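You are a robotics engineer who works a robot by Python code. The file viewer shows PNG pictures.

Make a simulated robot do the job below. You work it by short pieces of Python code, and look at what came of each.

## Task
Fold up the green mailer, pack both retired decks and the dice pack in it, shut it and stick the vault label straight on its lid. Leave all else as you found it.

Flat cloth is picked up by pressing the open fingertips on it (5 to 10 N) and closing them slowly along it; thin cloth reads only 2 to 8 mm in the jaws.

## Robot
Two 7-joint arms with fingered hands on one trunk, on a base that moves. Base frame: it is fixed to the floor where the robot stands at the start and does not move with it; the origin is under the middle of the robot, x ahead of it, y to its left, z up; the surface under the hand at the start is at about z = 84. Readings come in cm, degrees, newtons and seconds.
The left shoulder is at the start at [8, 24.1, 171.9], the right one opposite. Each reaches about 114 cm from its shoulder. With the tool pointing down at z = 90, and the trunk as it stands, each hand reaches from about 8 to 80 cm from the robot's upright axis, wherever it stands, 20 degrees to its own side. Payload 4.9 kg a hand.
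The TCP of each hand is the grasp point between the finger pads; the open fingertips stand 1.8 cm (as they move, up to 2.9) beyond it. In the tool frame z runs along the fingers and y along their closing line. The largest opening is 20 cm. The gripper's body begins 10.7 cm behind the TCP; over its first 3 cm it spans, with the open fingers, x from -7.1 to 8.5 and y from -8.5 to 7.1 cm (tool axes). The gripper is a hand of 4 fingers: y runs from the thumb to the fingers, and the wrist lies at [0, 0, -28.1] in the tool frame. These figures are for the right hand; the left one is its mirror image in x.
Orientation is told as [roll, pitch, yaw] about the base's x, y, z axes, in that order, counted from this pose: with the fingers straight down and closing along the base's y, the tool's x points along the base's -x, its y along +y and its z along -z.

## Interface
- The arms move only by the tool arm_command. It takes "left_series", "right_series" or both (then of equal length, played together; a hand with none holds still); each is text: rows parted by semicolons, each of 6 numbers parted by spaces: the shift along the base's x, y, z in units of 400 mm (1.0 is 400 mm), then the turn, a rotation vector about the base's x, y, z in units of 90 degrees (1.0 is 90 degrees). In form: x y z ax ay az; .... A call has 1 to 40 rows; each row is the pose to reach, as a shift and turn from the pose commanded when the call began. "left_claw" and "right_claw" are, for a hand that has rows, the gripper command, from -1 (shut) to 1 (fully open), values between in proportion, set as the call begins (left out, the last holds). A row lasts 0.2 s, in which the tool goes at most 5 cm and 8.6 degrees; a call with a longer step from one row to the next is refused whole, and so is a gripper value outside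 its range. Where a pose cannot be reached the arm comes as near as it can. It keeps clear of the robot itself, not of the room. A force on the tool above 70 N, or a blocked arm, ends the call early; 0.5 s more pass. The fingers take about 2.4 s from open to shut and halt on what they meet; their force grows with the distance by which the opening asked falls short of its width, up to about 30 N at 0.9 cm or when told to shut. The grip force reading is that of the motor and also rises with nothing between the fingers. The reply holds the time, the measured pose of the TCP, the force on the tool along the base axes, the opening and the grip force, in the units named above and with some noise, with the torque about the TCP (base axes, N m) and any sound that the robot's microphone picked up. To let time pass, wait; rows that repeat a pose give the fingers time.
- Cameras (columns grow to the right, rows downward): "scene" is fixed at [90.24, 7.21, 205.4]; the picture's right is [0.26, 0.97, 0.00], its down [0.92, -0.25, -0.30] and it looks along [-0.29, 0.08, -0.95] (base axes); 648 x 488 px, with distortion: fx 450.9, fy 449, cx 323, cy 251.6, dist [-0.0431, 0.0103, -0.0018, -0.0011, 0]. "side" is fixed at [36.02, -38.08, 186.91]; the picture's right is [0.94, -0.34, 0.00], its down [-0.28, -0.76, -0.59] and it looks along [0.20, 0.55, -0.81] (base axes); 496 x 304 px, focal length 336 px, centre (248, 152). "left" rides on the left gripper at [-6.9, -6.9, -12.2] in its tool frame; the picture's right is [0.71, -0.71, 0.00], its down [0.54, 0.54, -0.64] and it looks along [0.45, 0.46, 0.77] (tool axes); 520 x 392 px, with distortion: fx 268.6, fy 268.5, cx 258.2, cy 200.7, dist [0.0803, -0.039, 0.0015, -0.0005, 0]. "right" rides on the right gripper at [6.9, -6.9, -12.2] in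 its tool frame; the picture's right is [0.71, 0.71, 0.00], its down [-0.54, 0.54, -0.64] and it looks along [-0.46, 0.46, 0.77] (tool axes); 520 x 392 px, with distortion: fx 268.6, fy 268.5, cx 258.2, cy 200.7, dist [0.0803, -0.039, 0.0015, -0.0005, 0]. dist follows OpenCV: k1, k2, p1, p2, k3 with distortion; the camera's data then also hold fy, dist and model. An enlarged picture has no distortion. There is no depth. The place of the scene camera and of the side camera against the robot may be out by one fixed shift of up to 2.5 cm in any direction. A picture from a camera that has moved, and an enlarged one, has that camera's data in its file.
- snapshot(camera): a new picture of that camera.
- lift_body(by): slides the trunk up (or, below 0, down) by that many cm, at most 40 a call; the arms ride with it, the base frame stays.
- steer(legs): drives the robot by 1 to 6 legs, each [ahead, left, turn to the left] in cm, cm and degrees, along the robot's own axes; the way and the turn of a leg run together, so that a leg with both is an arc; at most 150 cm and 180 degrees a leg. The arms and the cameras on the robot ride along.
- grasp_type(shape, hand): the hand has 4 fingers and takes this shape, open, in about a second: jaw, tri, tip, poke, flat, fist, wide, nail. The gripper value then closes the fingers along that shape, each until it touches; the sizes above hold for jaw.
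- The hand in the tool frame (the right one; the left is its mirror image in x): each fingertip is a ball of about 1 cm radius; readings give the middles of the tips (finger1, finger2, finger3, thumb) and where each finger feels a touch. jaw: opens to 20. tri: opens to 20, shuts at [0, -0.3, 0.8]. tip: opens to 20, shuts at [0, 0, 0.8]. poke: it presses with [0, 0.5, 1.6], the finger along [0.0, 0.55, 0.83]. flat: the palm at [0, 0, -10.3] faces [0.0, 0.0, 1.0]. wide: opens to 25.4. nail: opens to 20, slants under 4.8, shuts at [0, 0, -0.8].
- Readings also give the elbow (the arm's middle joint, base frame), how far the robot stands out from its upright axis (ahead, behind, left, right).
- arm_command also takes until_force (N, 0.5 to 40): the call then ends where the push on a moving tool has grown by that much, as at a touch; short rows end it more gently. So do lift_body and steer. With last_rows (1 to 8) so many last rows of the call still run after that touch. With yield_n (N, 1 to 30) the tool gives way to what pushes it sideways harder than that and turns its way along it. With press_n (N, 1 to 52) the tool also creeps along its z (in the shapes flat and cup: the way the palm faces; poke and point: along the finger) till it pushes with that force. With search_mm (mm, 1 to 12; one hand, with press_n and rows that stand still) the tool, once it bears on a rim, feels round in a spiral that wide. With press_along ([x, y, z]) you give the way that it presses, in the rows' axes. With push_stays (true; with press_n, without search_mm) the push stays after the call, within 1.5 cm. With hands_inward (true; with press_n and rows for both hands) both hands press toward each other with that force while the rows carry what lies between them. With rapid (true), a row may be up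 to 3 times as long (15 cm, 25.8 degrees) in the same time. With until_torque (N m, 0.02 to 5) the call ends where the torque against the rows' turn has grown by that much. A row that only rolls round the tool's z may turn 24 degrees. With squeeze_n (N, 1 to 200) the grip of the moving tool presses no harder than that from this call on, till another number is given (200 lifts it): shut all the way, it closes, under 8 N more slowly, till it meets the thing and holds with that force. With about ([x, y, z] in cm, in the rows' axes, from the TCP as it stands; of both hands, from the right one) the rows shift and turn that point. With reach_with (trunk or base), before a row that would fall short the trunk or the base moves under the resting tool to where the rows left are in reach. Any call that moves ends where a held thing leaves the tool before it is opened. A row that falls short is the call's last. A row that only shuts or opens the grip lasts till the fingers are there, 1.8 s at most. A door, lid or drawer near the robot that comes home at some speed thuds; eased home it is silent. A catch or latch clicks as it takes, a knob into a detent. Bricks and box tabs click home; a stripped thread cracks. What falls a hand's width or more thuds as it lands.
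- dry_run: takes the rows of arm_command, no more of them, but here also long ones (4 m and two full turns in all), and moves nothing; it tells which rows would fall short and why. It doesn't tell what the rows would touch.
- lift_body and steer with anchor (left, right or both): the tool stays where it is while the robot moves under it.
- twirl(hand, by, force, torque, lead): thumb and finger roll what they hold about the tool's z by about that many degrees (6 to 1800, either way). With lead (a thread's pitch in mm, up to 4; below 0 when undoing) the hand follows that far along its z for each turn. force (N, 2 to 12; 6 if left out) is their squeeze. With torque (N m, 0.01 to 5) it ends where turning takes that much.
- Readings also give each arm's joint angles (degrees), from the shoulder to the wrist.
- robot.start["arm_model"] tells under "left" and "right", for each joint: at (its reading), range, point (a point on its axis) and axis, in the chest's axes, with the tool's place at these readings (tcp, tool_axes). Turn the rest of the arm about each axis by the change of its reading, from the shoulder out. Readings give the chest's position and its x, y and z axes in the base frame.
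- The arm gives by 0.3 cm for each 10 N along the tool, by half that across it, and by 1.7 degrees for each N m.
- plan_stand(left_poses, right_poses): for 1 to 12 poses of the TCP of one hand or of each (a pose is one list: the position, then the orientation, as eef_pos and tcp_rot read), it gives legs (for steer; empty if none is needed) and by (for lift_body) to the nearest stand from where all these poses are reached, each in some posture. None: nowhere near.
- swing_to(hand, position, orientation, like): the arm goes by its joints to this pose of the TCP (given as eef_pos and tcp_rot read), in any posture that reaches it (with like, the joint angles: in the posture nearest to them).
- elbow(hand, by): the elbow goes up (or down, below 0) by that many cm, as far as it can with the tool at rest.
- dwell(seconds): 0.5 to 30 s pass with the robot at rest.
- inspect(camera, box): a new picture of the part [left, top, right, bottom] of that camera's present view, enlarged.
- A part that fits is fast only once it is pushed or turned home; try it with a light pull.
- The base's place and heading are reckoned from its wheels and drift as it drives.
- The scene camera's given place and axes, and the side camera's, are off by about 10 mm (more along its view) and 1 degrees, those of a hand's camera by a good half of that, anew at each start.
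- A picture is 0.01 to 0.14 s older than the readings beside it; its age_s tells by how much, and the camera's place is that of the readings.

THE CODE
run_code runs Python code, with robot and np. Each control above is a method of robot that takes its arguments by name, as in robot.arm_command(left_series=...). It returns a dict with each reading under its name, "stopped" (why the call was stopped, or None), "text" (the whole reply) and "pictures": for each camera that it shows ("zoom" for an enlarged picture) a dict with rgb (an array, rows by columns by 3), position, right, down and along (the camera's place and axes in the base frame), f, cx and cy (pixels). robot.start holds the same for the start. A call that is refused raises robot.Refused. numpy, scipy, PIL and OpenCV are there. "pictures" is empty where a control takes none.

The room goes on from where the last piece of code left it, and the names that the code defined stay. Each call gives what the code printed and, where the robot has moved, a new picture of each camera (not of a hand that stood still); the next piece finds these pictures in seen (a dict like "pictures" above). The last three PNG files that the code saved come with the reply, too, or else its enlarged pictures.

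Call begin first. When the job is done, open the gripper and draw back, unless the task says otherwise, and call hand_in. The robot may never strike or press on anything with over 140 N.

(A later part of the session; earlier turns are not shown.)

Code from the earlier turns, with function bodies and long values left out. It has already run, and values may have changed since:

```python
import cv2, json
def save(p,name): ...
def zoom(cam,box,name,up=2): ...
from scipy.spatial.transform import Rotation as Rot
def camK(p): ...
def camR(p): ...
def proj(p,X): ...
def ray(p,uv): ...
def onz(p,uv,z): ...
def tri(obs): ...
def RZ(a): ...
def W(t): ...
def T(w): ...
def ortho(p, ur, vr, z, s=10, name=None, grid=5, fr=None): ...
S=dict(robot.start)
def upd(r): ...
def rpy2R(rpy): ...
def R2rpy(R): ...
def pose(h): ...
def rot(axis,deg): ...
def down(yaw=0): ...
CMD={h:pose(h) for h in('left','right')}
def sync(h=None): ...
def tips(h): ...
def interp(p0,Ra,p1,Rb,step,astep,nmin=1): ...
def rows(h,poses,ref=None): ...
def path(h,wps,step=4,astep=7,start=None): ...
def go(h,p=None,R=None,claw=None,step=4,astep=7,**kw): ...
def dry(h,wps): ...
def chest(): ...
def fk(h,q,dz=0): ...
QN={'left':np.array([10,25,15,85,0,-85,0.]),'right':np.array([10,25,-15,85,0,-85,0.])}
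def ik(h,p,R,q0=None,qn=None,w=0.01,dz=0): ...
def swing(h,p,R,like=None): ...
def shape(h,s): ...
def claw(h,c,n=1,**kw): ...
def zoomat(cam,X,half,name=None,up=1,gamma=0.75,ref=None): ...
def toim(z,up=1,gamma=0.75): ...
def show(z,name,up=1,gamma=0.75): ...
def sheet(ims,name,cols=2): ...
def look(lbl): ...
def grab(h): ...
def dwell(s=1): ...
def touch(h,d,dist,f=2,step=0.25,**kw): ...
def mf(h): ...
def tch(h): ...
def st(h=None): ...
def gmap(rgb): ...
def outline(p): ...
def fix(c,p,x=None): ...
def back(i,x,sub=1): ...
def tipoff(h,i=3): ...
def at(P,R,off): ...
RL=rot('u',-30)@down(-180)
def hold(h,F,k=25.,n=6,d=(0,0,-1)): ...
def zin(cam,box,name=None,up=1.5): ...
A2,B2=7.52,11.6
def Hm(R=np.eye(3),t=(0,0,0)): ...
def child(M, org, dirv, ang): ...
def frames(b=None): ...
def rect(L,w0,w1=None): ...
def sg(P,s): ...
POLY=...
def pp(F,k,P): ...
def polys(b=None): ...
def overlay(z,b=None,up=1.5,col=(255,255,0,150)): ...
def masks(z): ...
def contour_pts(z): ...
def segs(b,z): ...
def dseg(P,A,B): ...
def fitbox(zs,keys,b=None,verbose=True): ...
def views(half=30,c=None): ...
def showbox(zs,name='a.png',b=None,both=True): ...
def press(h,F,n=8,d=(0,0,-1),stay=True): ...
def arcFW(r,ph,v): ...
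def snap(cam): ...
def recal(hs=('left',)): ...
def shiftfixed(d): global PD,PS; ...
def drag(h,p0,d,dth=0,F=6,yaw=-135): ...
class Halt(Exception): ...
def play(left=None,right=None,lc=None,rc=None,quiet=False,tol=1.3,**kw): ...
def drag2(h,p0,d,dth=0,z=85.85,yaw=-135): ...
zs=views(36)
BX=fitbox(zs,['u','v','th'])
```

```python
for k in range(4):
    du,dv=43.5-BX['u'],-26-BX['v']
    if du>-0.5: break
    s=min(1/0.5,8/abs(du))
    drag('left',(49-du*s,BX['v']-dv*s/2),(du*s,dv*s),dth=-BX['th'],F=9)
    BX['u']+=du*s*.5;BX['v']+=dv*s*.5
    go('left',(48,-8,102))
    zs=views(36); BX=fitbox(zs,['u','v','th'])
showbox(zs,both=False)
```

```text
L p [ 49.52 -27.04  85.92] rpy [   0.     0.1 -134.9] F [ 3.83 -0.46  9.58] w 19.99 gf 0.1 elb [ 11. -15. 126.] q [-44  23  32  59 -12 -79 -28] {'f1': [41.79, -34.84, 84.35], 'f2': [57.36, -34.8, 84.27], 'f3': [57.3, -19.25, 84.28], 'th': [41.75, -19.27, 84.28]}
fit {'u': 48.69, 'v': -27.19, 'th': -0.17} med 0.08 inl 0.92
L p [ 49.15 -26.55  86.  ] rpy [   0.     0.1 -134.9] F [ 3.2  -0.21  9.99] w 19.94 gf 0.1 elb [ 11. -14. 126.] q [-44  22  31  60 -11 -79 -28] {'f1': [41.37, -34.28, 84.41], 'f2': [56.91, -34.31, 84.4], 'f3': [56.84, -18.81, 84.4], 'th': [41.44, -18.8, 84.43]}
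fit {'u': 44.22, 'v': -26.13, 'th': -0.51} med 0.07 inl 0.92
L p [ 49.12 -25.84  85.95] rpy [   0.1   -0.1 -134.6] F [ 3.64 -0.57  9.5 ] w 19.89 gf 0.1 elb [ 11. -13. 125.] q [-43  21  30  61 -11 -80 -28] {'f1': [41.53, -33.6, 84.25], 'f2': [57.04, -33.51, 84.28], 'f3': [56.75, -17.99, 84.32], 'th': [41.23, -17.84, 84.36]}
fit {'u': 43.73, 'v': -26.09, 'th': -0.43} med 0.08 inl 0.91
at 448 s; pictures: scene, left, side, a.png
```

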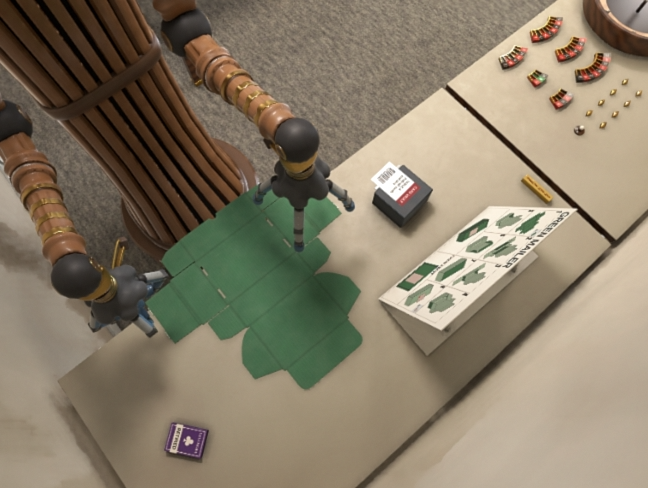

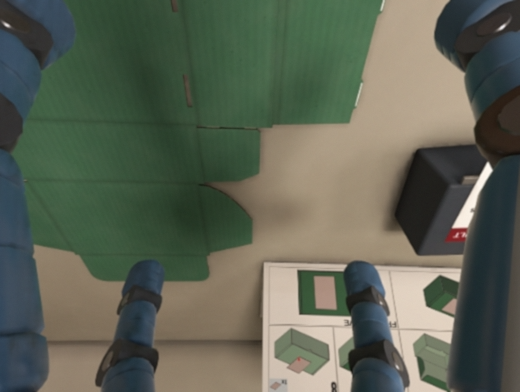

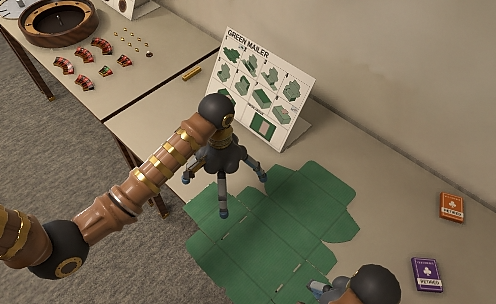

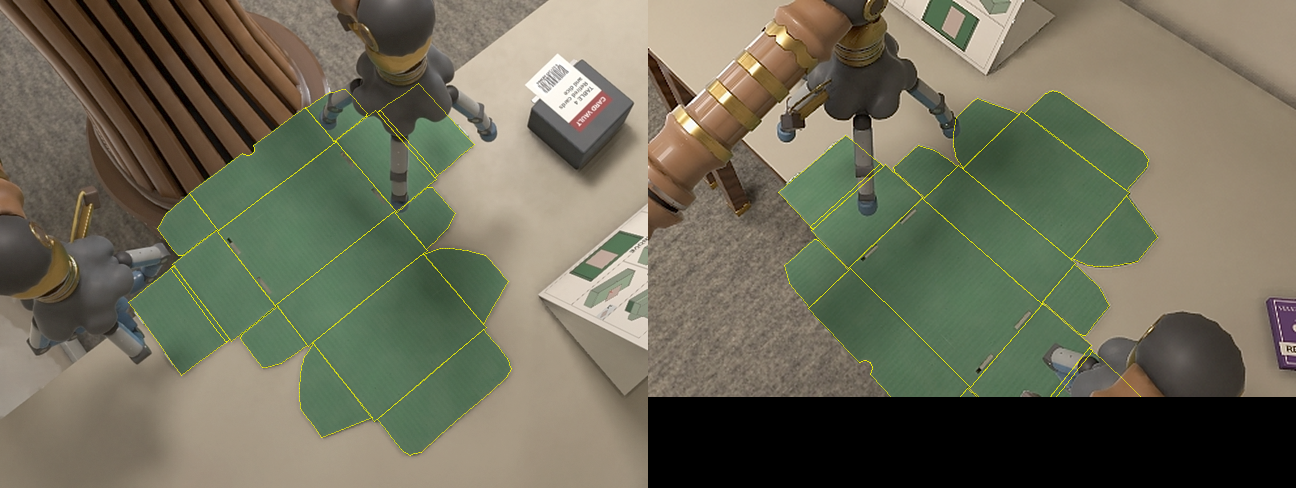

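```python
SHP={'poke':[[3.45,0,-3.8],[0,3.4,-3.75],[-3.45,0,-3.85],[0,0.03,0.82]],'flat':[[3.4,.47,1.9],[0,3.5,1.92],[-3.4,.45,1.9],[0,2.5,-.7]]}
def shp(s,w=20):
    if s in SHP: return np.array(SHP[s])
    r=max(w/2+.97,.63)
    if s=='jaw': r2=max(r,1.4); return np.array([[r2,0,.78],[0,r2,.78],[-r2,0,.78],[0,-r2,.78]])
    zz=-.8 if(s=='nail' and w<4.8) else .78
    return np.array([[14.55,0,-1.3],[0,r,zz],[-14.55,0,-1.3],[0,-r,zz]])
def hmodel(h,s,tp=None,w=20):
    tp=shp(s,w) if tp is None else np.array(tp,float)*([-1,1,1] if h=='left' else 1)
    out=[];lab=[]
    for i,e in enumerate(([1,0,0],[0,1,0],[-1,0,0],[0,-1,0])):
        e=np.array(e,float); t=tp[i]; r=t@e; side=t-r*e-[0,0,t[2]]
        sl=np.interp(r,[.6,2.5,4,11,14.6],[34,35,43,-8,-30])
        if s=='poke': sl=30 if i==3 else 97
        if s=='flat': sl=55 if i==3 else 10
        if s=='nail' and i in(1,3) and t[2]<0: sl=70
        b0=np.array([5.55,-10.5]); t2=np.array([r,t[2]]); dip=t2-2.8*np.array([-np.sin(np.radians(sl)),np.cos(np.radians(sl))])
        d=dip-b0; D=min(np.linalg.norm(d),9.599); a=(5.5**2-4.1**2+D*D)/(2*D); hh=np.sqrt(max(5.5**2-a*a,0)); ud=d/np.linalg.norm(d)
        pip=b0+a*ud+hh*np.array([ud[1],-ud[0]])
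        for A,B,n,rad,l in((b0,pip,6,1.15,'p'),(pip,dip,5,1.1,'m'),(dip,t2,3,1.1,'d')):
            for x in np.linspace(A,B,n,endpoint=False):
                out.append(np.r_[x[0]*e+[0,0,x[1]]+side*(x[1]+10.5)/(t[2]+10.5),rad]); lab.append(('f1','f2','f3','th')[i]+l)
        out.append(np.r_[t,1.0]); lab.append(('f1','f2','f3','th')[i]+'T')
        out.append(np.r_[4.1*e+[0,0,-13.4],3.1]); lab.append('palm')
    out.append([0,0,-14,4.2]); lab.append('palm')
    for z in(-18,-21,-24.5,-28.1): out.append([0,0,z,4.3 if z>-27 else 4.8]); lab.append('wrist')
    for k,x in enumerate(np.linspace([7.3,-7.3,-13.2],[3.5,-3.5,-21],5)): out.append(np.r_[x,2.0 if k==0 else 1.2]); lab.append('cam')
    M=np.array(out,float)
    if h=='left': M[:,0]*=-1
    return M,np.array(lab)
def cur_model(h): return hmodel(h,S[h+'_shape'],S[h+'_fingertips'])
def place(m,ps): return np.c_[m[0][:,:3]@ps[1].T+ps[0],m[0][:,3]],m[1]
def dpoly(X,M,P):
    L=(X-M[:3,3])@M[:3,:3]; P=np.array(P,float); A=P;B=np.roll(P,-1,0)
    d=dseg(L[:,:2],A,B)
    ins=np.array([cv2.pointPolygonTest(P.astype(np.float32),(float(x),float(y)),False)>0 for x,y in L[:,:2]])
    return np.hypot(np.where(ins,0,d),L[:,2])-0.13
def dbox(X,lo,hi): return np.linalg.norm(np.maximum(0,np.maximum(np.array(lo)-X,X-np.array(hi))),axis=1)
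CARD=Hm(rot('v',-60),(75.2,14.3,84))
def clear(m,ps,b=None,other=None,skip=()):
    X,lab=place(m,ps); res={}
    def add(k,d):
        d=d-X[:,3]
        for s in skip:
            if s[0]==k or s[0]=='*': d=np.where(np.char.startswith(lab,s[1]),99,d)
        i=d.argmin(); res[k]=(round(float(d[i]),1),str(lab[i]))
    F=frames(b)
    for k,P in POLY.items(): add(k,dpoly(X[:,:3],F[k],P))
    add('table',dbox(X[:,:3],(38.8,-83,78),(107,120,84.03))); add('wall',np.minimum(X[:,1]+84.5,107.5-X[:,0]))
    add('disp',dbox(X[:,:3],(50,9,84),(65,24,94))); add('card',dpoly(X[:,:3],CARD,[(0,-21.5),(31,-21.5),(31,21.5),(0,21.5)]))
    c=T(np.r_[S['robot x, y, heading'][:2],0]); add('column',np.hypot(X[:,0]-c[0],X[:,1]-c[1])-18)
    if other is not None:
        Y,_=other; add('hand',(np.linalg.norm(X[:,None,:3]-Y[None,:,:3],axis=-1)-Y[None,:,3]).min(1))
    return res
def report(m,seq,other=None,skip=(),lim=1.0):
    # seq: list of (pose, box state)
    worst={}
    for i,(ps,b) in enumerate(seq):
        for k,v in clear(m,ps,b,other,skip).items():
            if k not in worst or v[0]<worst[k][0]: worst[k]=v+(i,)
    print({k:v for k,v in worst.items() if v[0]<(lim if k in POLY or k=='table' else lim+3)})
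def reach(h,poses,n=8):
    q=np.array(S[h+'_joint angles'],float); c=T(np.r_[S['robot x, y, heading'][:2],0]); out=[]
    for i in np.unique(np.linspace(0,len(poses)-1,n).round().astype(int)):
        q,e=ik(h,*poses[i],q0=q,qn=np.r_[QN[h][:6],q[6]]); pts=fk(h,q)[2]
        fa=np.linspace(pts[3],pts[5],8); out.append((int(i),round(e,1),int(q[3]),int(q[5]),int(q[6]),round(np.hypot(*(fa[:,:2]-c[:2]).T).min()),round(pts[3][1])))
    print(h,'(row,err,q4,q6,q7,col,elbow v)',out)
TH_=np.array([0,0.03,0.82])
def onpanel(k,xy,n,b): return pp(frames(b),k,[xy[0],xy[1],n])[0]
def B(**k): return dict(BX,**k)
mP={h:hmodel(h,'poke') for h in('left','right')}; mF={h:hmodel(h,'flat') for h in('left','right')}
FOFF=np.array([0,.46,1.9])
Lhold=at((47,-20.5,85.45),RL,FOFF)
def fwpose(a):
    tilt=np.interp(a,[0,60,135],[32,30,12])
    return at(onpanel('FW',(6.3,5),-1.13,B(FW=a)),rot('v',-tilt)@down(-90),TH_)
seq=[(fwpose(a),B(FW=a)) for a in range(0,140,10)]
print(seq[0][0][0],seq[-1][0][0])
report(mP['right'],seq,place(mF['left'],Lhold),skip=[('FW','thT')])
report(mF['left'],[(Lhold,b) for _,b in seq],skip=[('*','f1T'),('*','f3T')])
reach('right',[s[0] for s in seq]); reach('left',[Lhold])
```

```text
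[ 29.41 -30.99  83.68] [ 39.14 -31.06  90.47]
{'FW': (-1.0, 'thd', 0)}
{'base': (0.9, 'f3d', 0), 'FW': (-0.1, 'f1m', 13)}
right (row,err,q4,q6,q7,col,elbow v) [(0, np.float64(0.0), 94, -46, 38, 18, -49), (2, np.float64(0.0), 98, -49, 35, 18, -50), (4, np.float64(0.0), 101, -53, 33, 18, -49), (6, np.float64(0.0), 103, -56, 31, 19, -49), (7, np.float64(0.0), 104, -60, 29, 19, -49), (9, np.float64(0.0), 103, -68, 26, 21, -49), (11, np.float64(0.0), 100, -74, 25, 22, -48), (13, np.float64(0.0), 95, -79, 24, 24, -48)]
left (row,err,q4,q6,q7,col,elbow v) [(0, np.float64(0.0), 69, -79, -92, 31, -3)]
at 448 s; pictures: none, as the robot has not moved
```

```python
def fwpose(a,r=6.3,n=-1.13):
    tilt=np.interp(a,[0,60,135],[32,30,12])
    return at(onpanel('FW',(r,6),n,B(FW=a)),rot('z',25)@rot('v',-tilt)@down(-90),TH_)
go('left',(47,-12,98),down(-180)); shape('left','flat')
go('left',Lhold[0]+[0,0,4],Lhold[1]); go('left',Lhold[0]+[0,0,0.3]); press('left',15); st('left')
p,R=fwpose(-5)
go('right',(34,-46,96),R); go('right',p+[-5,-2,9]); go('right',p+[-5,-2,0]); st('right')
go('right',p,step=1)
def sweep(h,fn,a0,a1,da=4,**kw):
    n=max(1,int(np.ceil(abs(a1-a0)/da)))
    return play(**{h:path(h,[fn(a) for a in np.linspace(a0,a1,n+1)[1:]],step=1.5,astep=5)},**kw)
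prev=-5
for a in(10,20,30,45,60):
    sweep('right',fwpose,prev,a); prev=a; dwell(1); F=mf('right'); print(a,F,round(np.linalg.norm(F),2),tch('right'),mf('left'))
zs=views(30); b=fitbox(zs,['u','v','th','FW'],B(FW=60))
sweep('right',fwpose,60,5); dwell(1); print(tch('right'))
zs2=views(30); BX=fitbox(zs2,['u','v','th','FW'],B(FW=40)); sheet([overlay(z,b,648/z['rgb'].shape[1]) for z in zs]+[overlay(z,BX,648/z['rgb'].shape[1]) for z in zs2],'a.png')
```

```text
L p [ 46.56 -19.21  86.83] rpy [  30.5    0.3 -179.8] F [-1.03  1.94 13.68] w 19.56 gf 0.0 elb [  6.  -5. 123.] q [-30  11  33  70  25 -81 -97] {'f1': [42.9, -20.69, 84.34], 'f3': [49.94, -20.62, 84.21]}
R p [ 24.44 -34.27  83.41] rpy [ 32.4   0.  -65.2] F [0.48 0.33 1.  ] w 0.02 gf 0.1 elb [-25. -49. 126.] q [  0 -32 -12 100   4 -38 -20] 
10 [-0.47  0.35 -2.39] 2.46 {'th': [28.03, -32.95, 86.0]} [-0.27  2.01 15.52]
20 [-2.11 -0.9  -3.29] 4.01 {'th': [28.21, -33.06, 86.91]} [ 0.46  1.2  14.35]
30 [-0.67 -0.59 -4.11] 4.21 {'th': [29.26, -32.5, 87.37]} [-1.81  0.71 14.46]
45 [-1.88 -1.73 -4.55] 5.22 {'th': [31.16, -31.88, 88.21]} [-1.31  0.62 15.46]
60 [-2.01 -0.5  -4.81] 5.24 {'th': [32.51, -32.09, 89.43]} [ 1.53 -1.05 13.84]
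fit {'u': 43.99, 'v': -26.17, 'th': 0.25, 'FW': 54.92} med 0.07 inl 0.92
{'f3': [30.13, -38.15, 85.69]}
fit {'u': 43.92, 'v': -26.13, 'th': 0.08, 'FW': 12.49} med 0.08 inl 0.92
at 478 s; pictures: scene, right, left, side, a.png
```

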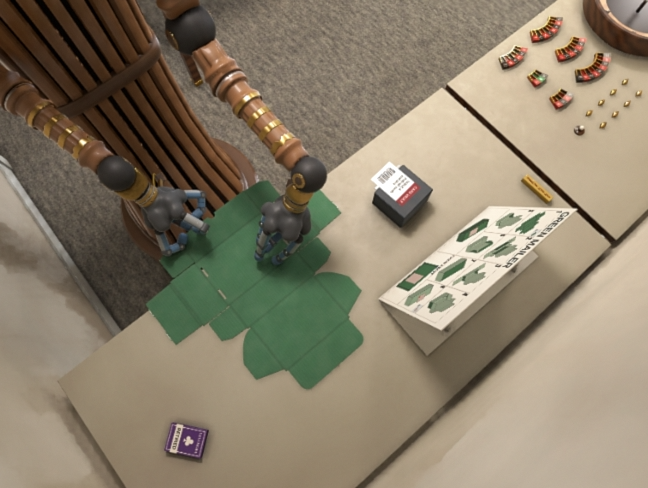

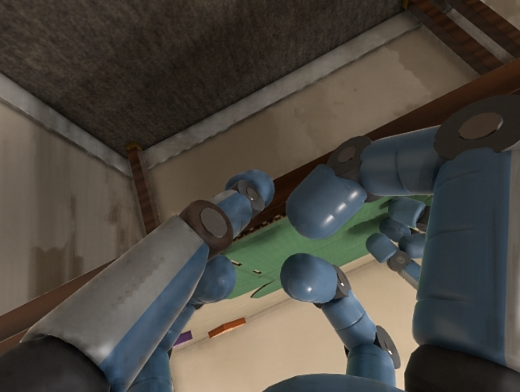

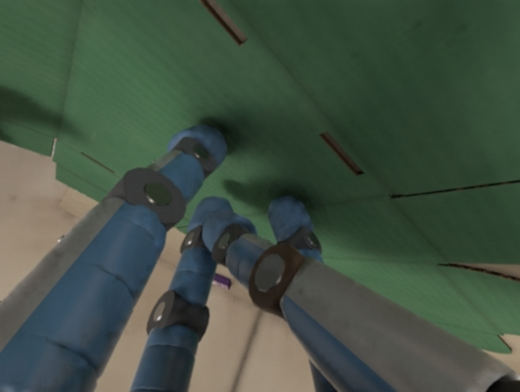

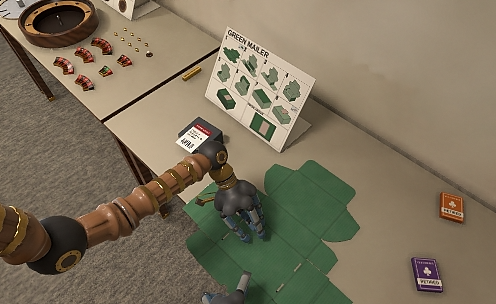

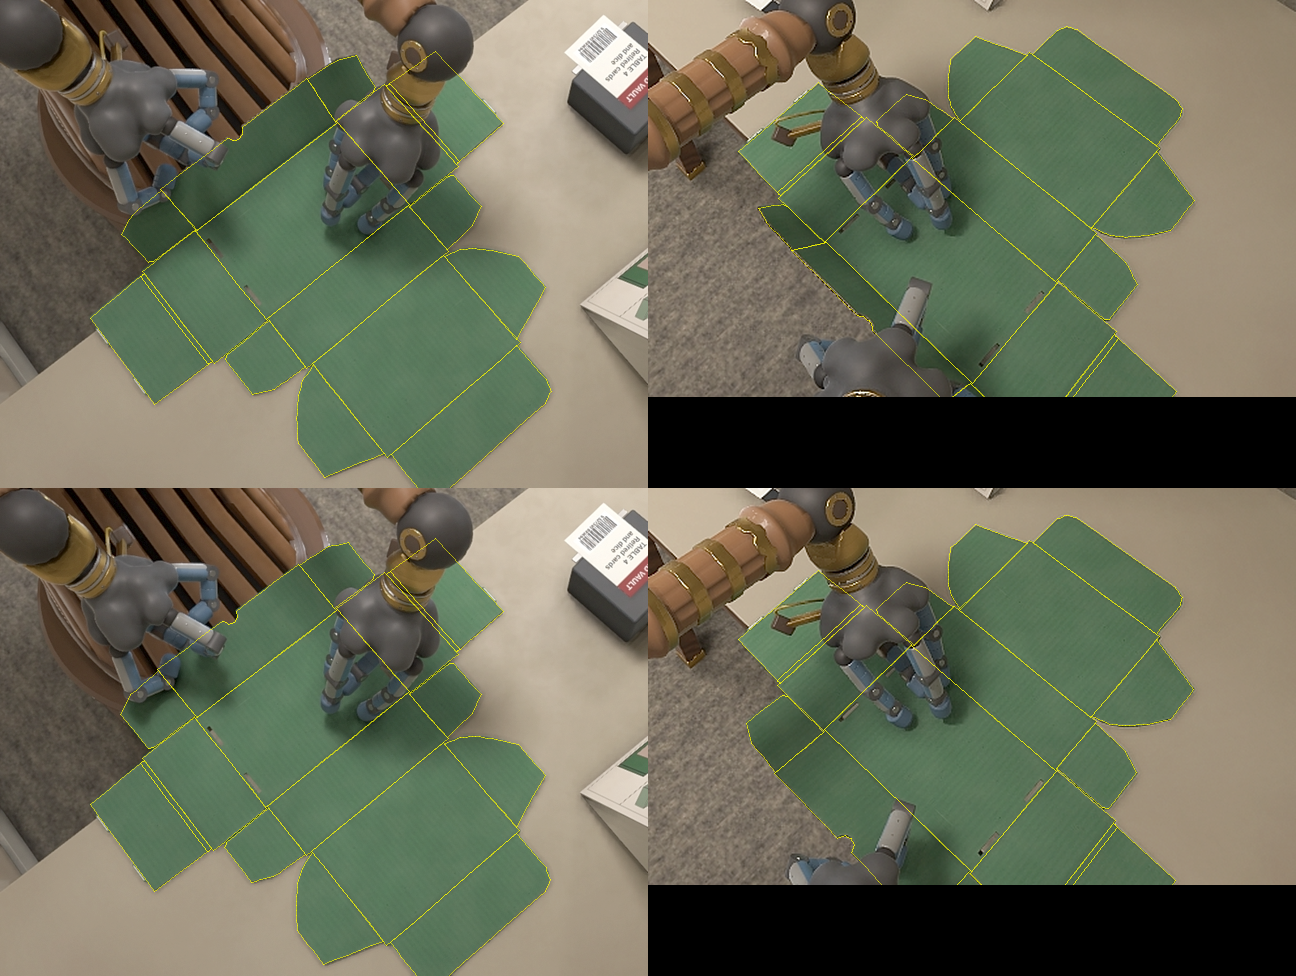

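```python
press('left',24); 
prev=5
for a in(40,60,75,90):
    sweep('right',fwpose,prev,a); prev=a; dwell(1); F=mf('right'); print(a,F,round(np.linalg.norm(F),2),tch('right'),mf('left'))
zs=views(30); b=fitbox(zs,['u','v','th','FW'],B(FW=88))
go('right',CMD['right'][0]+[-9,-3,1],step=1); dwell(1); print(tch('right'))
zs2=views(30); BX=fitbox(zs2,['u','v','th','FW'],B(FW=60)); sheet([overlay(z,b,648/z['rgb'].shape[1]) for z in zs]+[overlay(z,BX,648/z['rgb'].shape[1]) for z in zs2],'a.png')
dwell(8); fitbox(views(30),['u','v','th','FW']);
```

```text
40 [-1.04 -0.43 -2.27] 2.53 {'th': [31.17, -32.01, 87.93]} [-3.08 -0.43 23.06]
60 [-2.3  -1.3  -3.61] 4.48 {'th': [32.83, -32.2, 89.41]} [ 1.58  0.31 22.27]
75 [-2.88 -0.81 -3.22] 4.4 {'th': [34.38, -31.99, 90.18]} [ 3.18  2.51 25.28]
90 [-3.15 -1.08 -1.94] 3.85 {'th': [35.96, -31.96, 90.52]} [ 1.24  1.11 22.48]
fit {'u': 44.23, 'v': -26.34, 'th': 1.51, 'FW': 86.26} med 0.06 inl 0.93
None
fit {'u': 44.24, 'v': -26.33, 'th': 1.49, 'FW': 55.52} med 0.06 inl 0.94
fit {'u': 44.24, 'v': -26.34, 'th': 1.51, 'FW': 55.26} med 0.06 inl 0.95
at 502 s; pictures: scene, right, side, a.png
```

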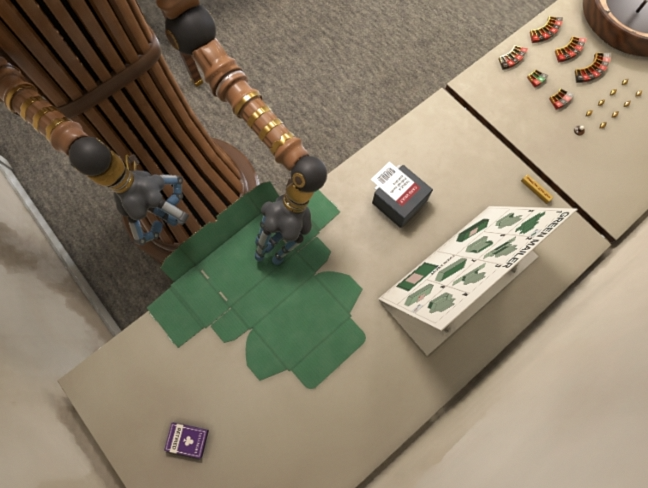

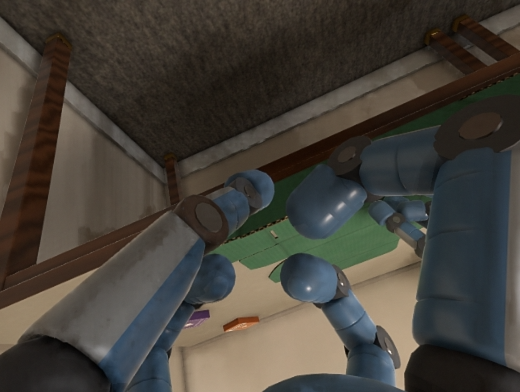

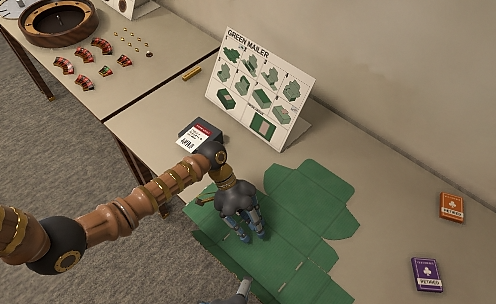

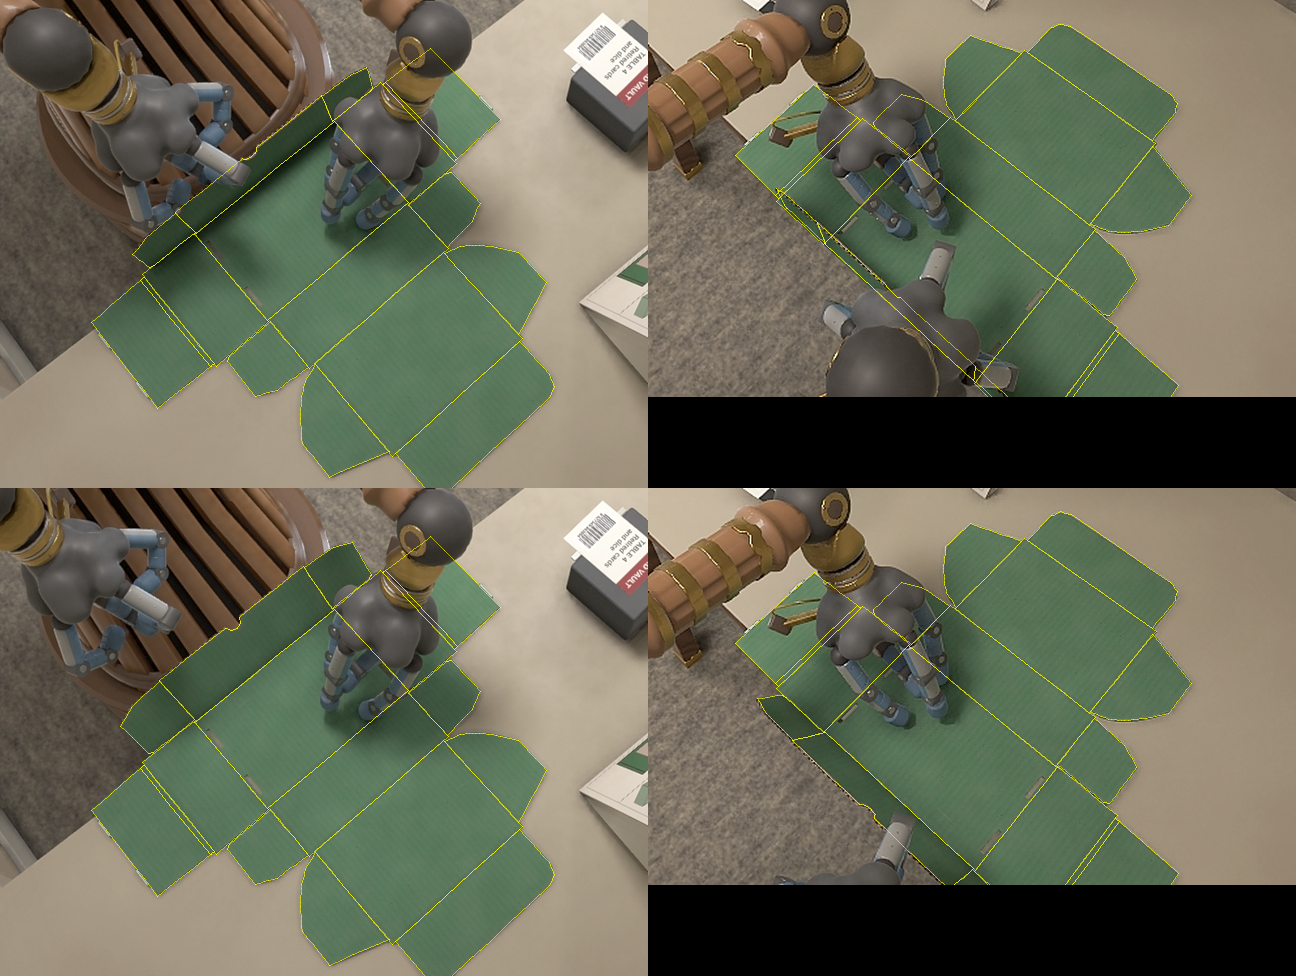

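```python
def fwdown(a):
    return at(onpanel('FW',(6.2,3.5),1.13,B(FW=a)),rot('z',25)@rot('v',-np.interp(a,[-25,55],[-5,0]))@down(-90),TH_)
seq=[(fwdown(a),B(FW=min(a,55))) for a in range(70,-25,-10)]
report(mP['right'],seq,place(cur_model('left'),pose('left')),skip=[('FW','thT')])
def fwdown(a):
    return at(onpanel('FW',(6.2,5),1.13,B(FW=a)),rot('u',12)@down(90-180+0)@np.eye(3),TH_)
for yaw in(-90,-45,0,45):
    fn=lambda a: at(onpanel('FW',(6.2,5),1.13,B(FW=a)),rot('u',12)@down(yaw),TH_)
    seq=[(fn(a),B(FW=min(a,55))) for a in range(70,-25,-10)]
    print(yaw); report(mP['right'],seq,place(cur_model('left'),pose('left')),skip=[('FW','thT')])
```

```text
{'FW': (0.1, 'thd', 2)}
-90
{'FW': (0.0, 'thd', 2)}
-45
{'FW': (0.1, 'thd', 2)}
0
{'FW': (0.3, 'thd', 2)}
45
{'FW': (0.5, 'thd', 9)}
at 502 s; pictures: none, as the robot has not moved
```

```python
fn=lambda a: at(onpanel('FW',(6.2,5),1.13,B(FW=a)),rot('u',12)@down(-45),TH_)
p,R=fn(66)
go('right',CMD['right'][0]+[0,-2,6]); go('right',p+[0,0,6],R); go('right',p,step=1)
prev=66
for a in(30,5,-22):
    sweep('right',fn,prev,a); prev=a; dwell(.6); print(a,mf('right'),tch('right'),mf('left'))
go('right',CMD['right'][0]+[0,0,9],step=1.5); go('right',(28,-44,95))
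zs=views(34); BX=fitbox(zs,['u','v','th','FW'],B(FW=8)); showbox(zs,both=False)
```

```text
30 [1.3  0.56 1.2 ] {'th': [31.25, -30.98, 87.28]} [-0.26  3.41 23.31]
5 [0.96 0.7  1.59] {'th': [30.81, -32.08, 84.62]} [-0.18  2.32 23.24]
-22 [-0.2  -0.44  2.32] {'th': [31.03, -31.89, 81.83]} [ 1.42  2.71 23.12]
fit {'u': 44.22, 'v': -26.33, 'th': 1.51, 'FW': -3.58} med 0.07 inl 0.94
at 518 s; pictures: scene, right, left, side, a.png
```

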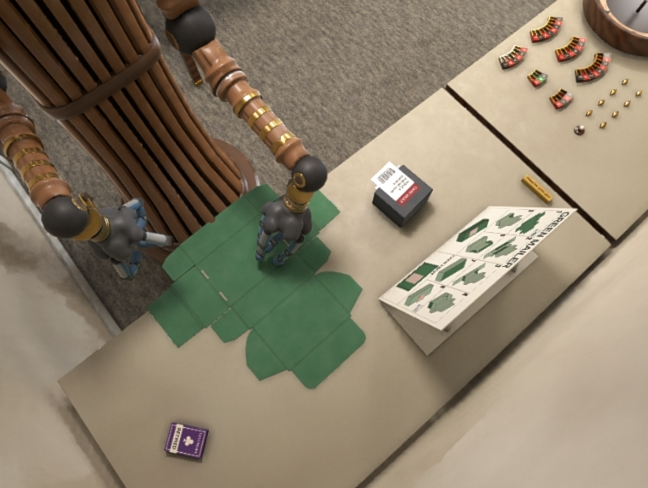

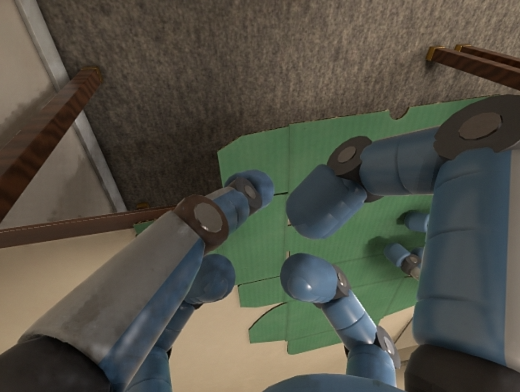

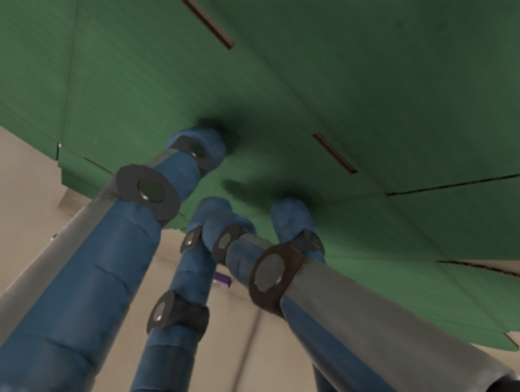

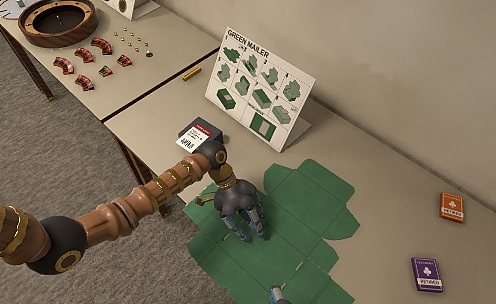

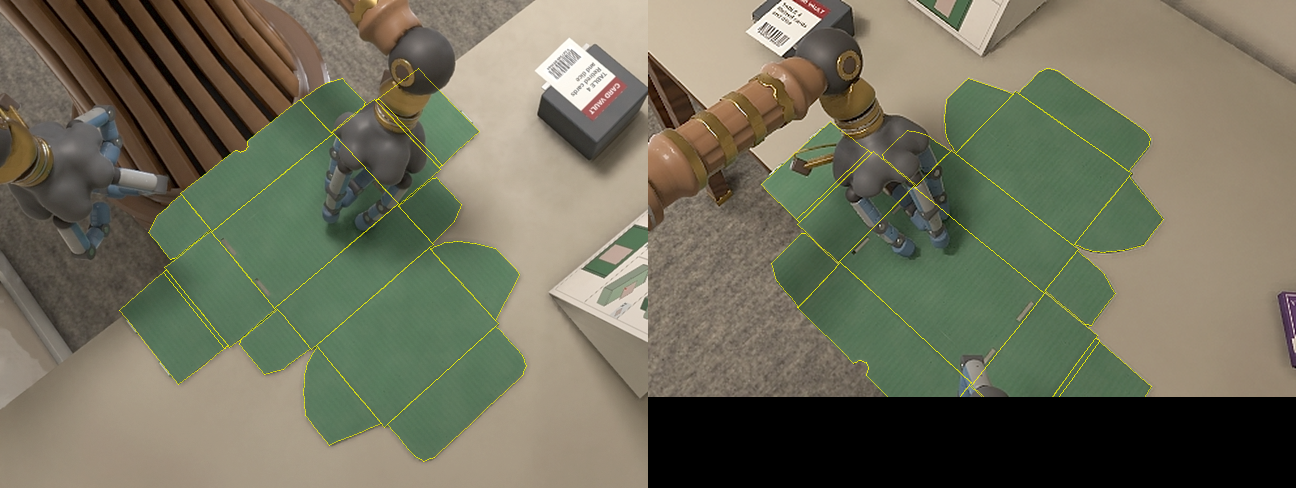

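```python
def frames(b=None):
    b=b or BX; F={}
    M=Hm(rot('z',b['th']),(b['u'],b['v'],84.13))
    if b.get('pitch',0): M=M@Hm(t=(A2,0,0))@Hm(rot('v',b['pitch']))@Hm(t=(-A2,0,0))
    F['base']=M
    F['FW']=child(M,(-A2,0),(-1,0),b['FW']); F['BW']=child(M,(A2,0),(1,0),b['BW'])
    F['eFL']=child(F['FW'],(0,-11.4),(0,-1),b['eFL']); F['eFR']=child(F['FW'],(0,11.4),(0,1),b['eFR'])
    F['eBL']=child(F['BW'],(0,11.4),(0,1),b['eBL']); F['eBR']=child(F['BW'],(0,-11.4),(0,-1),b['eBR'])
    F['lid']=child(F['BW'],(8.05,0),(1,0),b['lid']); F['tuck']=child(F['lid'],(14.75,0),(1,0),b['tuck'])
    F['dL']=child(F['lid'],(0,10.55),(0,1),b['dL']); F['dR']=child(F['lid'],(0,-10.55),(0,-1),b['dR'])
    for k,s in(('L',1),('R',-1)):
        F['o'+k]=child(M,(0,s*B2),(0,s),b['o'+k]); F['s'+k]=child(F['o'+k],(8.2,0),(1,0),b['s'+k]); F['i'+k]=child(F['s'+k],(0.6,0),(1,0),b['i'+k])
    return F
BX['pitch']=0.
Lhold=at(onpanel('BW',(4.6,2.5),1.3,BX),down(-225),[0,0,1.9])
def tb(a): return B(pitch=a,BW=a,FW=np.interp(a,[0,25,80],[-3,8,8]))
def trick(a):
    return at(onpanel('FW',(5.8,3.5),-1.13,tb(a)),rot('z',np.interp(a,[0,30],[25,15]))@rot('v',-np.interp(a,[0,40,75],[32,32,45]))@down(-90),TH_)
seq=[(trick(a),tb(a)) for a in range(0,80,5)]
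report(mP['right'],seq,place(mF['left'],Lhold),skip=[('FW','thT')])
report(mF['left'],[(Lhold,b) for _,b in seq],skip=[('*','f1T'),('*','f3T'),('*','f2T')])
reach('right',[s[0] for s in seq],5); reach('left',[Lhold]); print(Lhold[0],seq[-1][0][0])
```

```text
{'FW': (-1.1, 'thd', 0), 'eFR': (0.7, 'f3d', 7)}
{}
right (row,err,q4,q6,q7,col,elbow v) [(0, np.float64(0.0), 94, -41, -12, 20, -48), (4, np.float64(0.0), 107, -51, 0, 19, -49), (8, np.float64(0.0), 114, -62, 5, 20, -49), (11, np.float64(0.0), 115, -60, 4, 21, -49), (15, np.float64(0.0), 113, -54, 3, 22, -48)]
left (row,err,q4,q6,q7,col,elbow v) [(0, np.float64(0.0), 44, -75, -115, 36, -11)]
[ 56.27 -23.51  87.33] [ 45.53 -29.94 104.84]
at 518 s; pictures: none, as the robot has not moved
```

```python
def unpress(h,up=3):
    sync(h); return go(h,CMD[h][0]+[0,0,up],step=1)
unpress('left',4)
go('left',Lhold[0]+[0,0,4],Lhold[1]); shape('left','flat'); go('left',Lhold[0]+[0,0,0.3]); press('left',22); st('left')
p,R=trick(-2)
go('right',p+[-6,-3,9],R); go('right',p+[-6,-3,-1]); st('right')
go('right',p,step=1)
prev=-2
for a in(15,30,45):
    sweep('right',trick,prev,a,da=2.5); prev=a; dwell(.6); F=mf('right'); print(a,F,round(np.linalg.norm(F),2),tch('right'),mf('left'))
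zs=views(34); showbox(zs,b=tb(45))
```

```text
L p [ 55.91 -23.97  87.26] rpy [  0.3  -0.5 135.4] F [-3.86  2.53 21.25] w 19.54 gf 0.1 elb [ 18. -12. 129.] q [ -26   30   13   46   -6  -77 -118] {'f2': [53.39, -26.61, 84.43], 'f3': [58.57, -26.31, 84.3]}
R p [ 24.75 -33.44  81.78] rpy [ 32.1   0.3 -65. ] F [ 0.75  0.42 -1.  ] w 0.02 gf 0.1 elb [-24. -48. 125.] q [  2 -31 -13  97   4 -36 -20] 
15 [ 0.06 -0.13 -1.24] 1.25 {'th': [29.39, -31.26, 90.67]} [ 0.59 -2.29 20.86]
30 [-1.24 -0.41 -1.34] 1.87 {'f3': [32.45, -36.4, 96.83], 'th': [33.92, -30.07, 94.89]} [ 0.29 -0.32 22.49]
45 [-1.11 -1.13 -2.47] 2.93 {'f3': [35.94, -36.41, 101.07], 'th': [37.13, -30.0, 99.05]} [ 0.43  1.04 22.21]
at 538 s; pictures: scene, right, left, side, a.png
```

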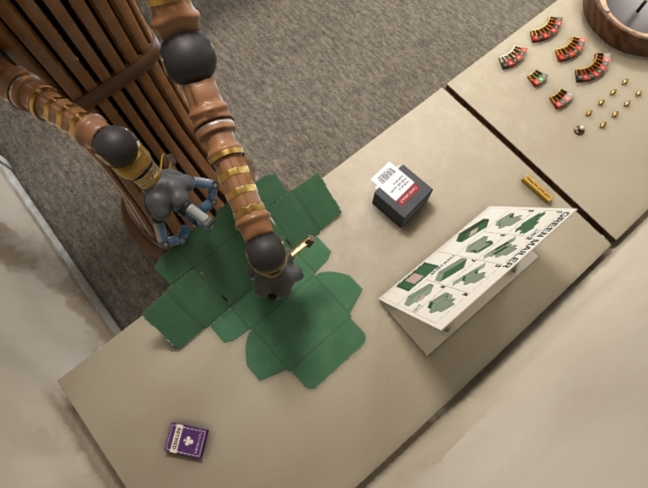

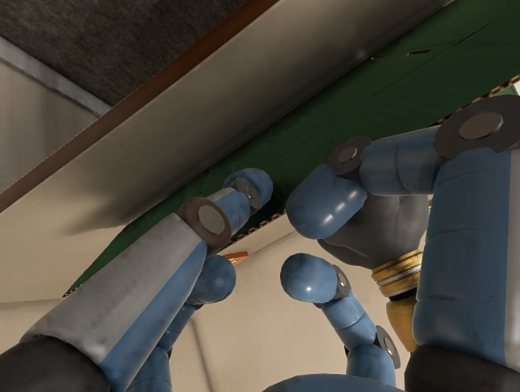

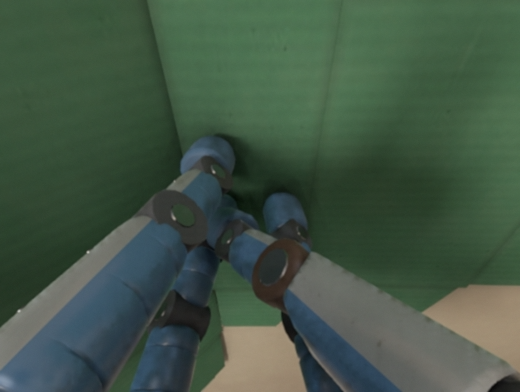

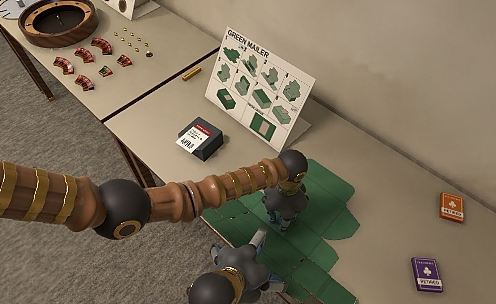

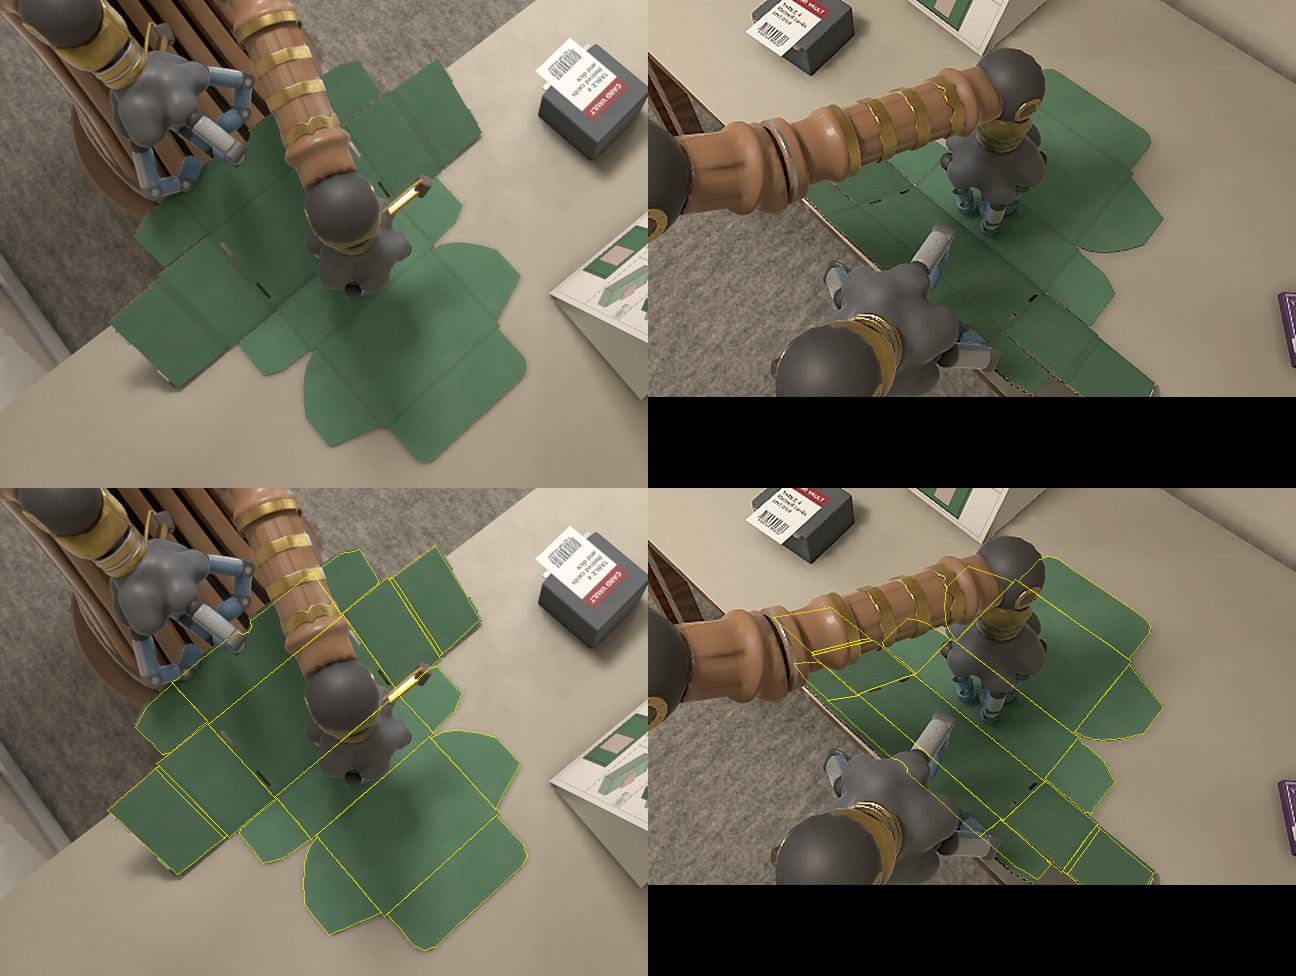

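```python
def trick(a):
    return at(onpanel('FW',(6.8,3.5),-1.13,tb(a)),rot('z',15)@rot('v',-np.interp(a,[0,40,75],[32,32,45]))@down(-90),TH_)
go('right',*trick(45),step=0.5)
prev=45
for a in(60,72):
    sweep('right',trick,prev,a,da=2.5); prev=a; dwell(.6); F=mf('right'); print(a,F,round(np.linalg.norm(F),2),tch('right'),mf('left'))
sweep('right',trick,72,55,da=2.5)
go('right',CMD['right'][0]+[-12,-3,-2],step=0.8); st('right')
zs=views(34)
def fitp(zs,b):
    best=None
    Ps=[contour_pts(z)[::3] for z in zs]
    for a in np.arange(0,70,2.):
        bb=dict(b,pitch=a,BW=a); e=np.concatenate([dseg(P,*segs(bb,z)) for P,z in zip(Ps,zs)]); c=np.minimum(e,4).mean()
        if best is None or c<best[0]: best=(c,bb)
    return best[1]
b=fitp(zs,B(FW=0)); b=fitbox(zs,['u','v','th','pitch','BW','FW'],b); showbox(zs,b=b)
```

```text
60 [-1.04  0.67 -0.89] 1.53 {'th': [41.4, -29.88, 103.22]} [-1.91 -0.85 20.73]
72 [-0.86  0.24 -0.38] 0.97 {'th': [45.6, -29.9, 105.16]} [-0.93 -0.66 20.27]
R p [ 26.59 -33.06 100.65] rpy [ 37.6   0.2 -74.9] F [ 0.96 -0.78 -1.  ] w 0.02 gf 0.1 elb [-30. -48. 128.] q [  0 -38 -18 125 -10 -50  -2] 
fit {'u': 44.19, 'v': -26.34, 'th': 1.47, 'pitch': 35.49, 'BW': 35.54, 'FW': -5.48} med 0.09 inl 0.78
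at 549 s; pictures: scene, right, side, a.png
```

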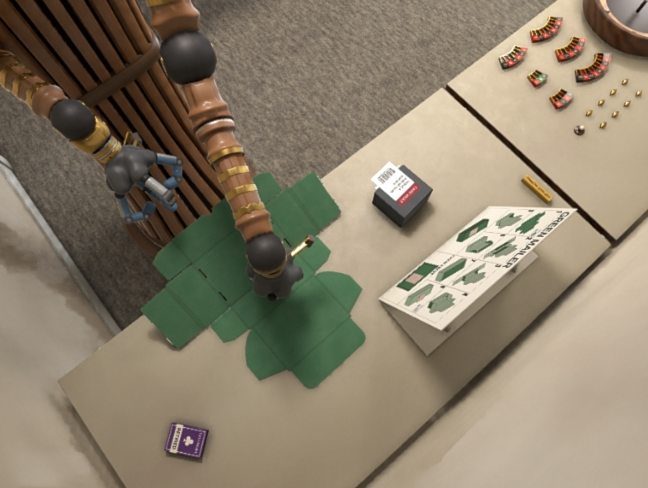

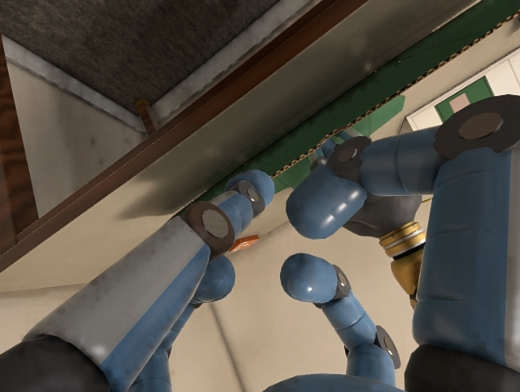

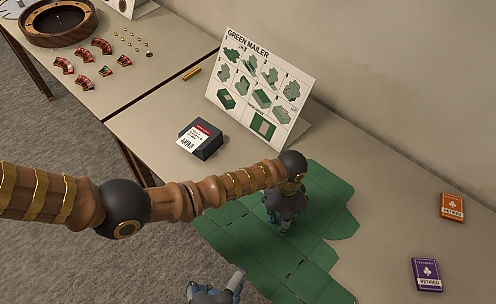

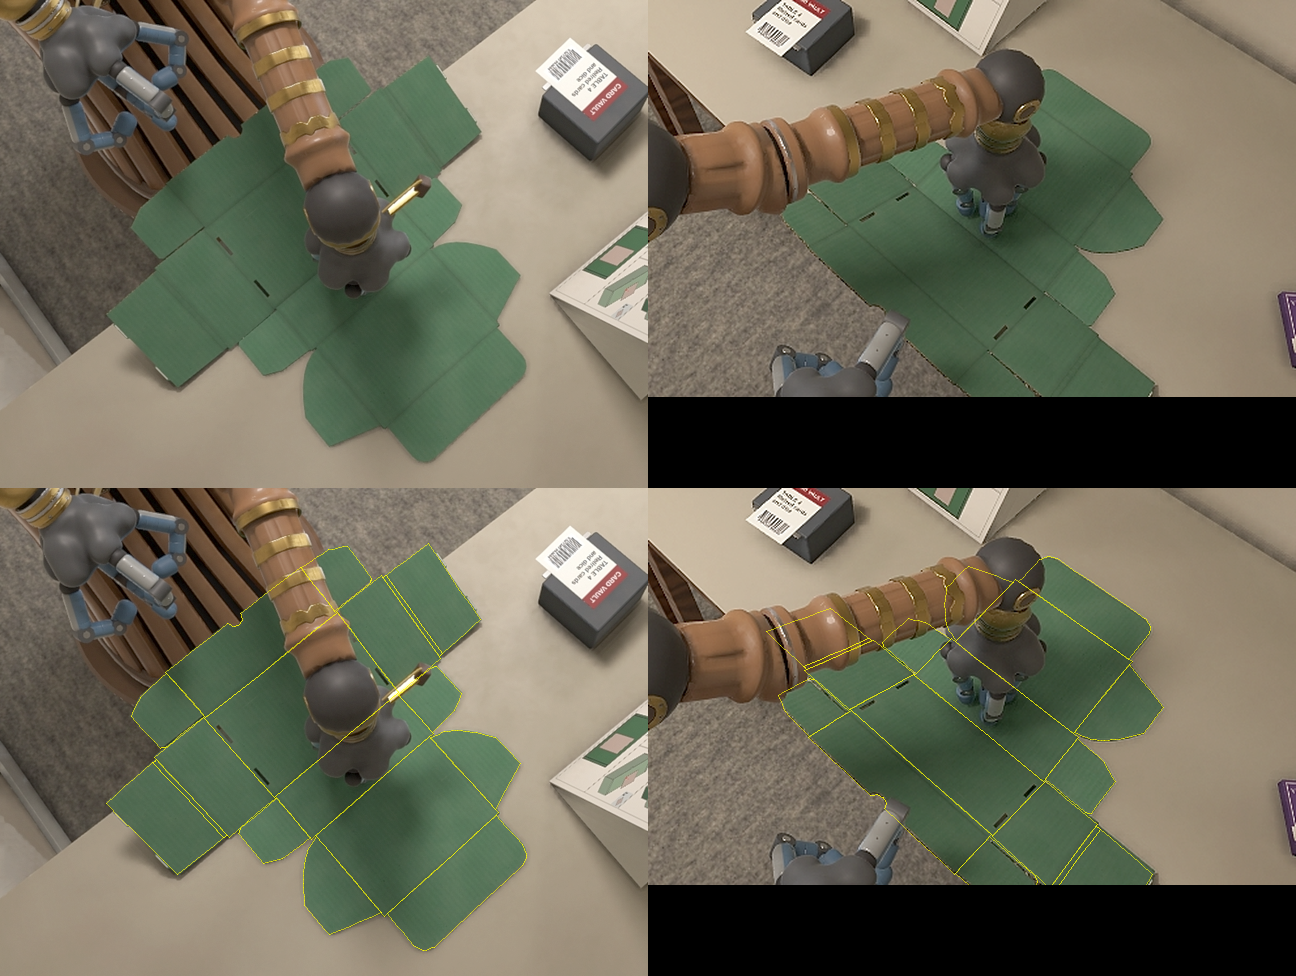

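```python
BX=b
go('right',(30,-50,100)); 
unpress('left',3); go('left',CMD['left'][0]+[0,0,10])
zs=views(34); b=fitbox(zs,['u','v','th','pitch','BW','FW'])
Rj=down(-225)
pj=onpanel('base',(0.5,24.0),0,B(pitch=0))
go('left',(52,-2,101),Rj); shape('left','jaw'); claw('left',-0.25,n=2); print(S['left_fingertips'])
go('left',(pj[0],pj[1],99)); 
go('left',(pj[0],pj[1],86.3),step=0.6); press('left',30); st('left')
zs=views(34); BX=fitbox(zs,['u','v','th','BW','lid','FW'],B(pitch=0,BW=35)); showbox(zs)
```

```text
fit {'u': 44.19, 'v': -26.33, 'th': 1.5, 'pitch': 34.86, 'BW': 34.9, 'FW': -2.78} med 0.1 inl 0.84
[[-4.74, 0.0, 0.83], [0.01, 4.68, 0.82], [4.64, 0.0, 0.83], [-0.03, -4.63, 0.78]]
L p [43.72 -2.21 86.2 ] rpy [  0.1  -0.6 134.9] F [-4.6   3.57 29.29] w 7.54 gf 0.2 elb [  3.  -2. 122.] q [ -14    5   14   80   -2  -86 -136] {'f1': [40.57, 1.15, 84.21], 'f2': [40.47, -5.49, 84.29], 'f3': [46.93, -5.45, 84.23]}
fit {'u': 44.05, 'v': -26.32, 'th': 1.5, 'BW': 35.12, 'lid': -2.36, 'FW': 3.0} med 0.06 inl 0.91
at 568 s; pictures: scene, right, left, side, a.png
```

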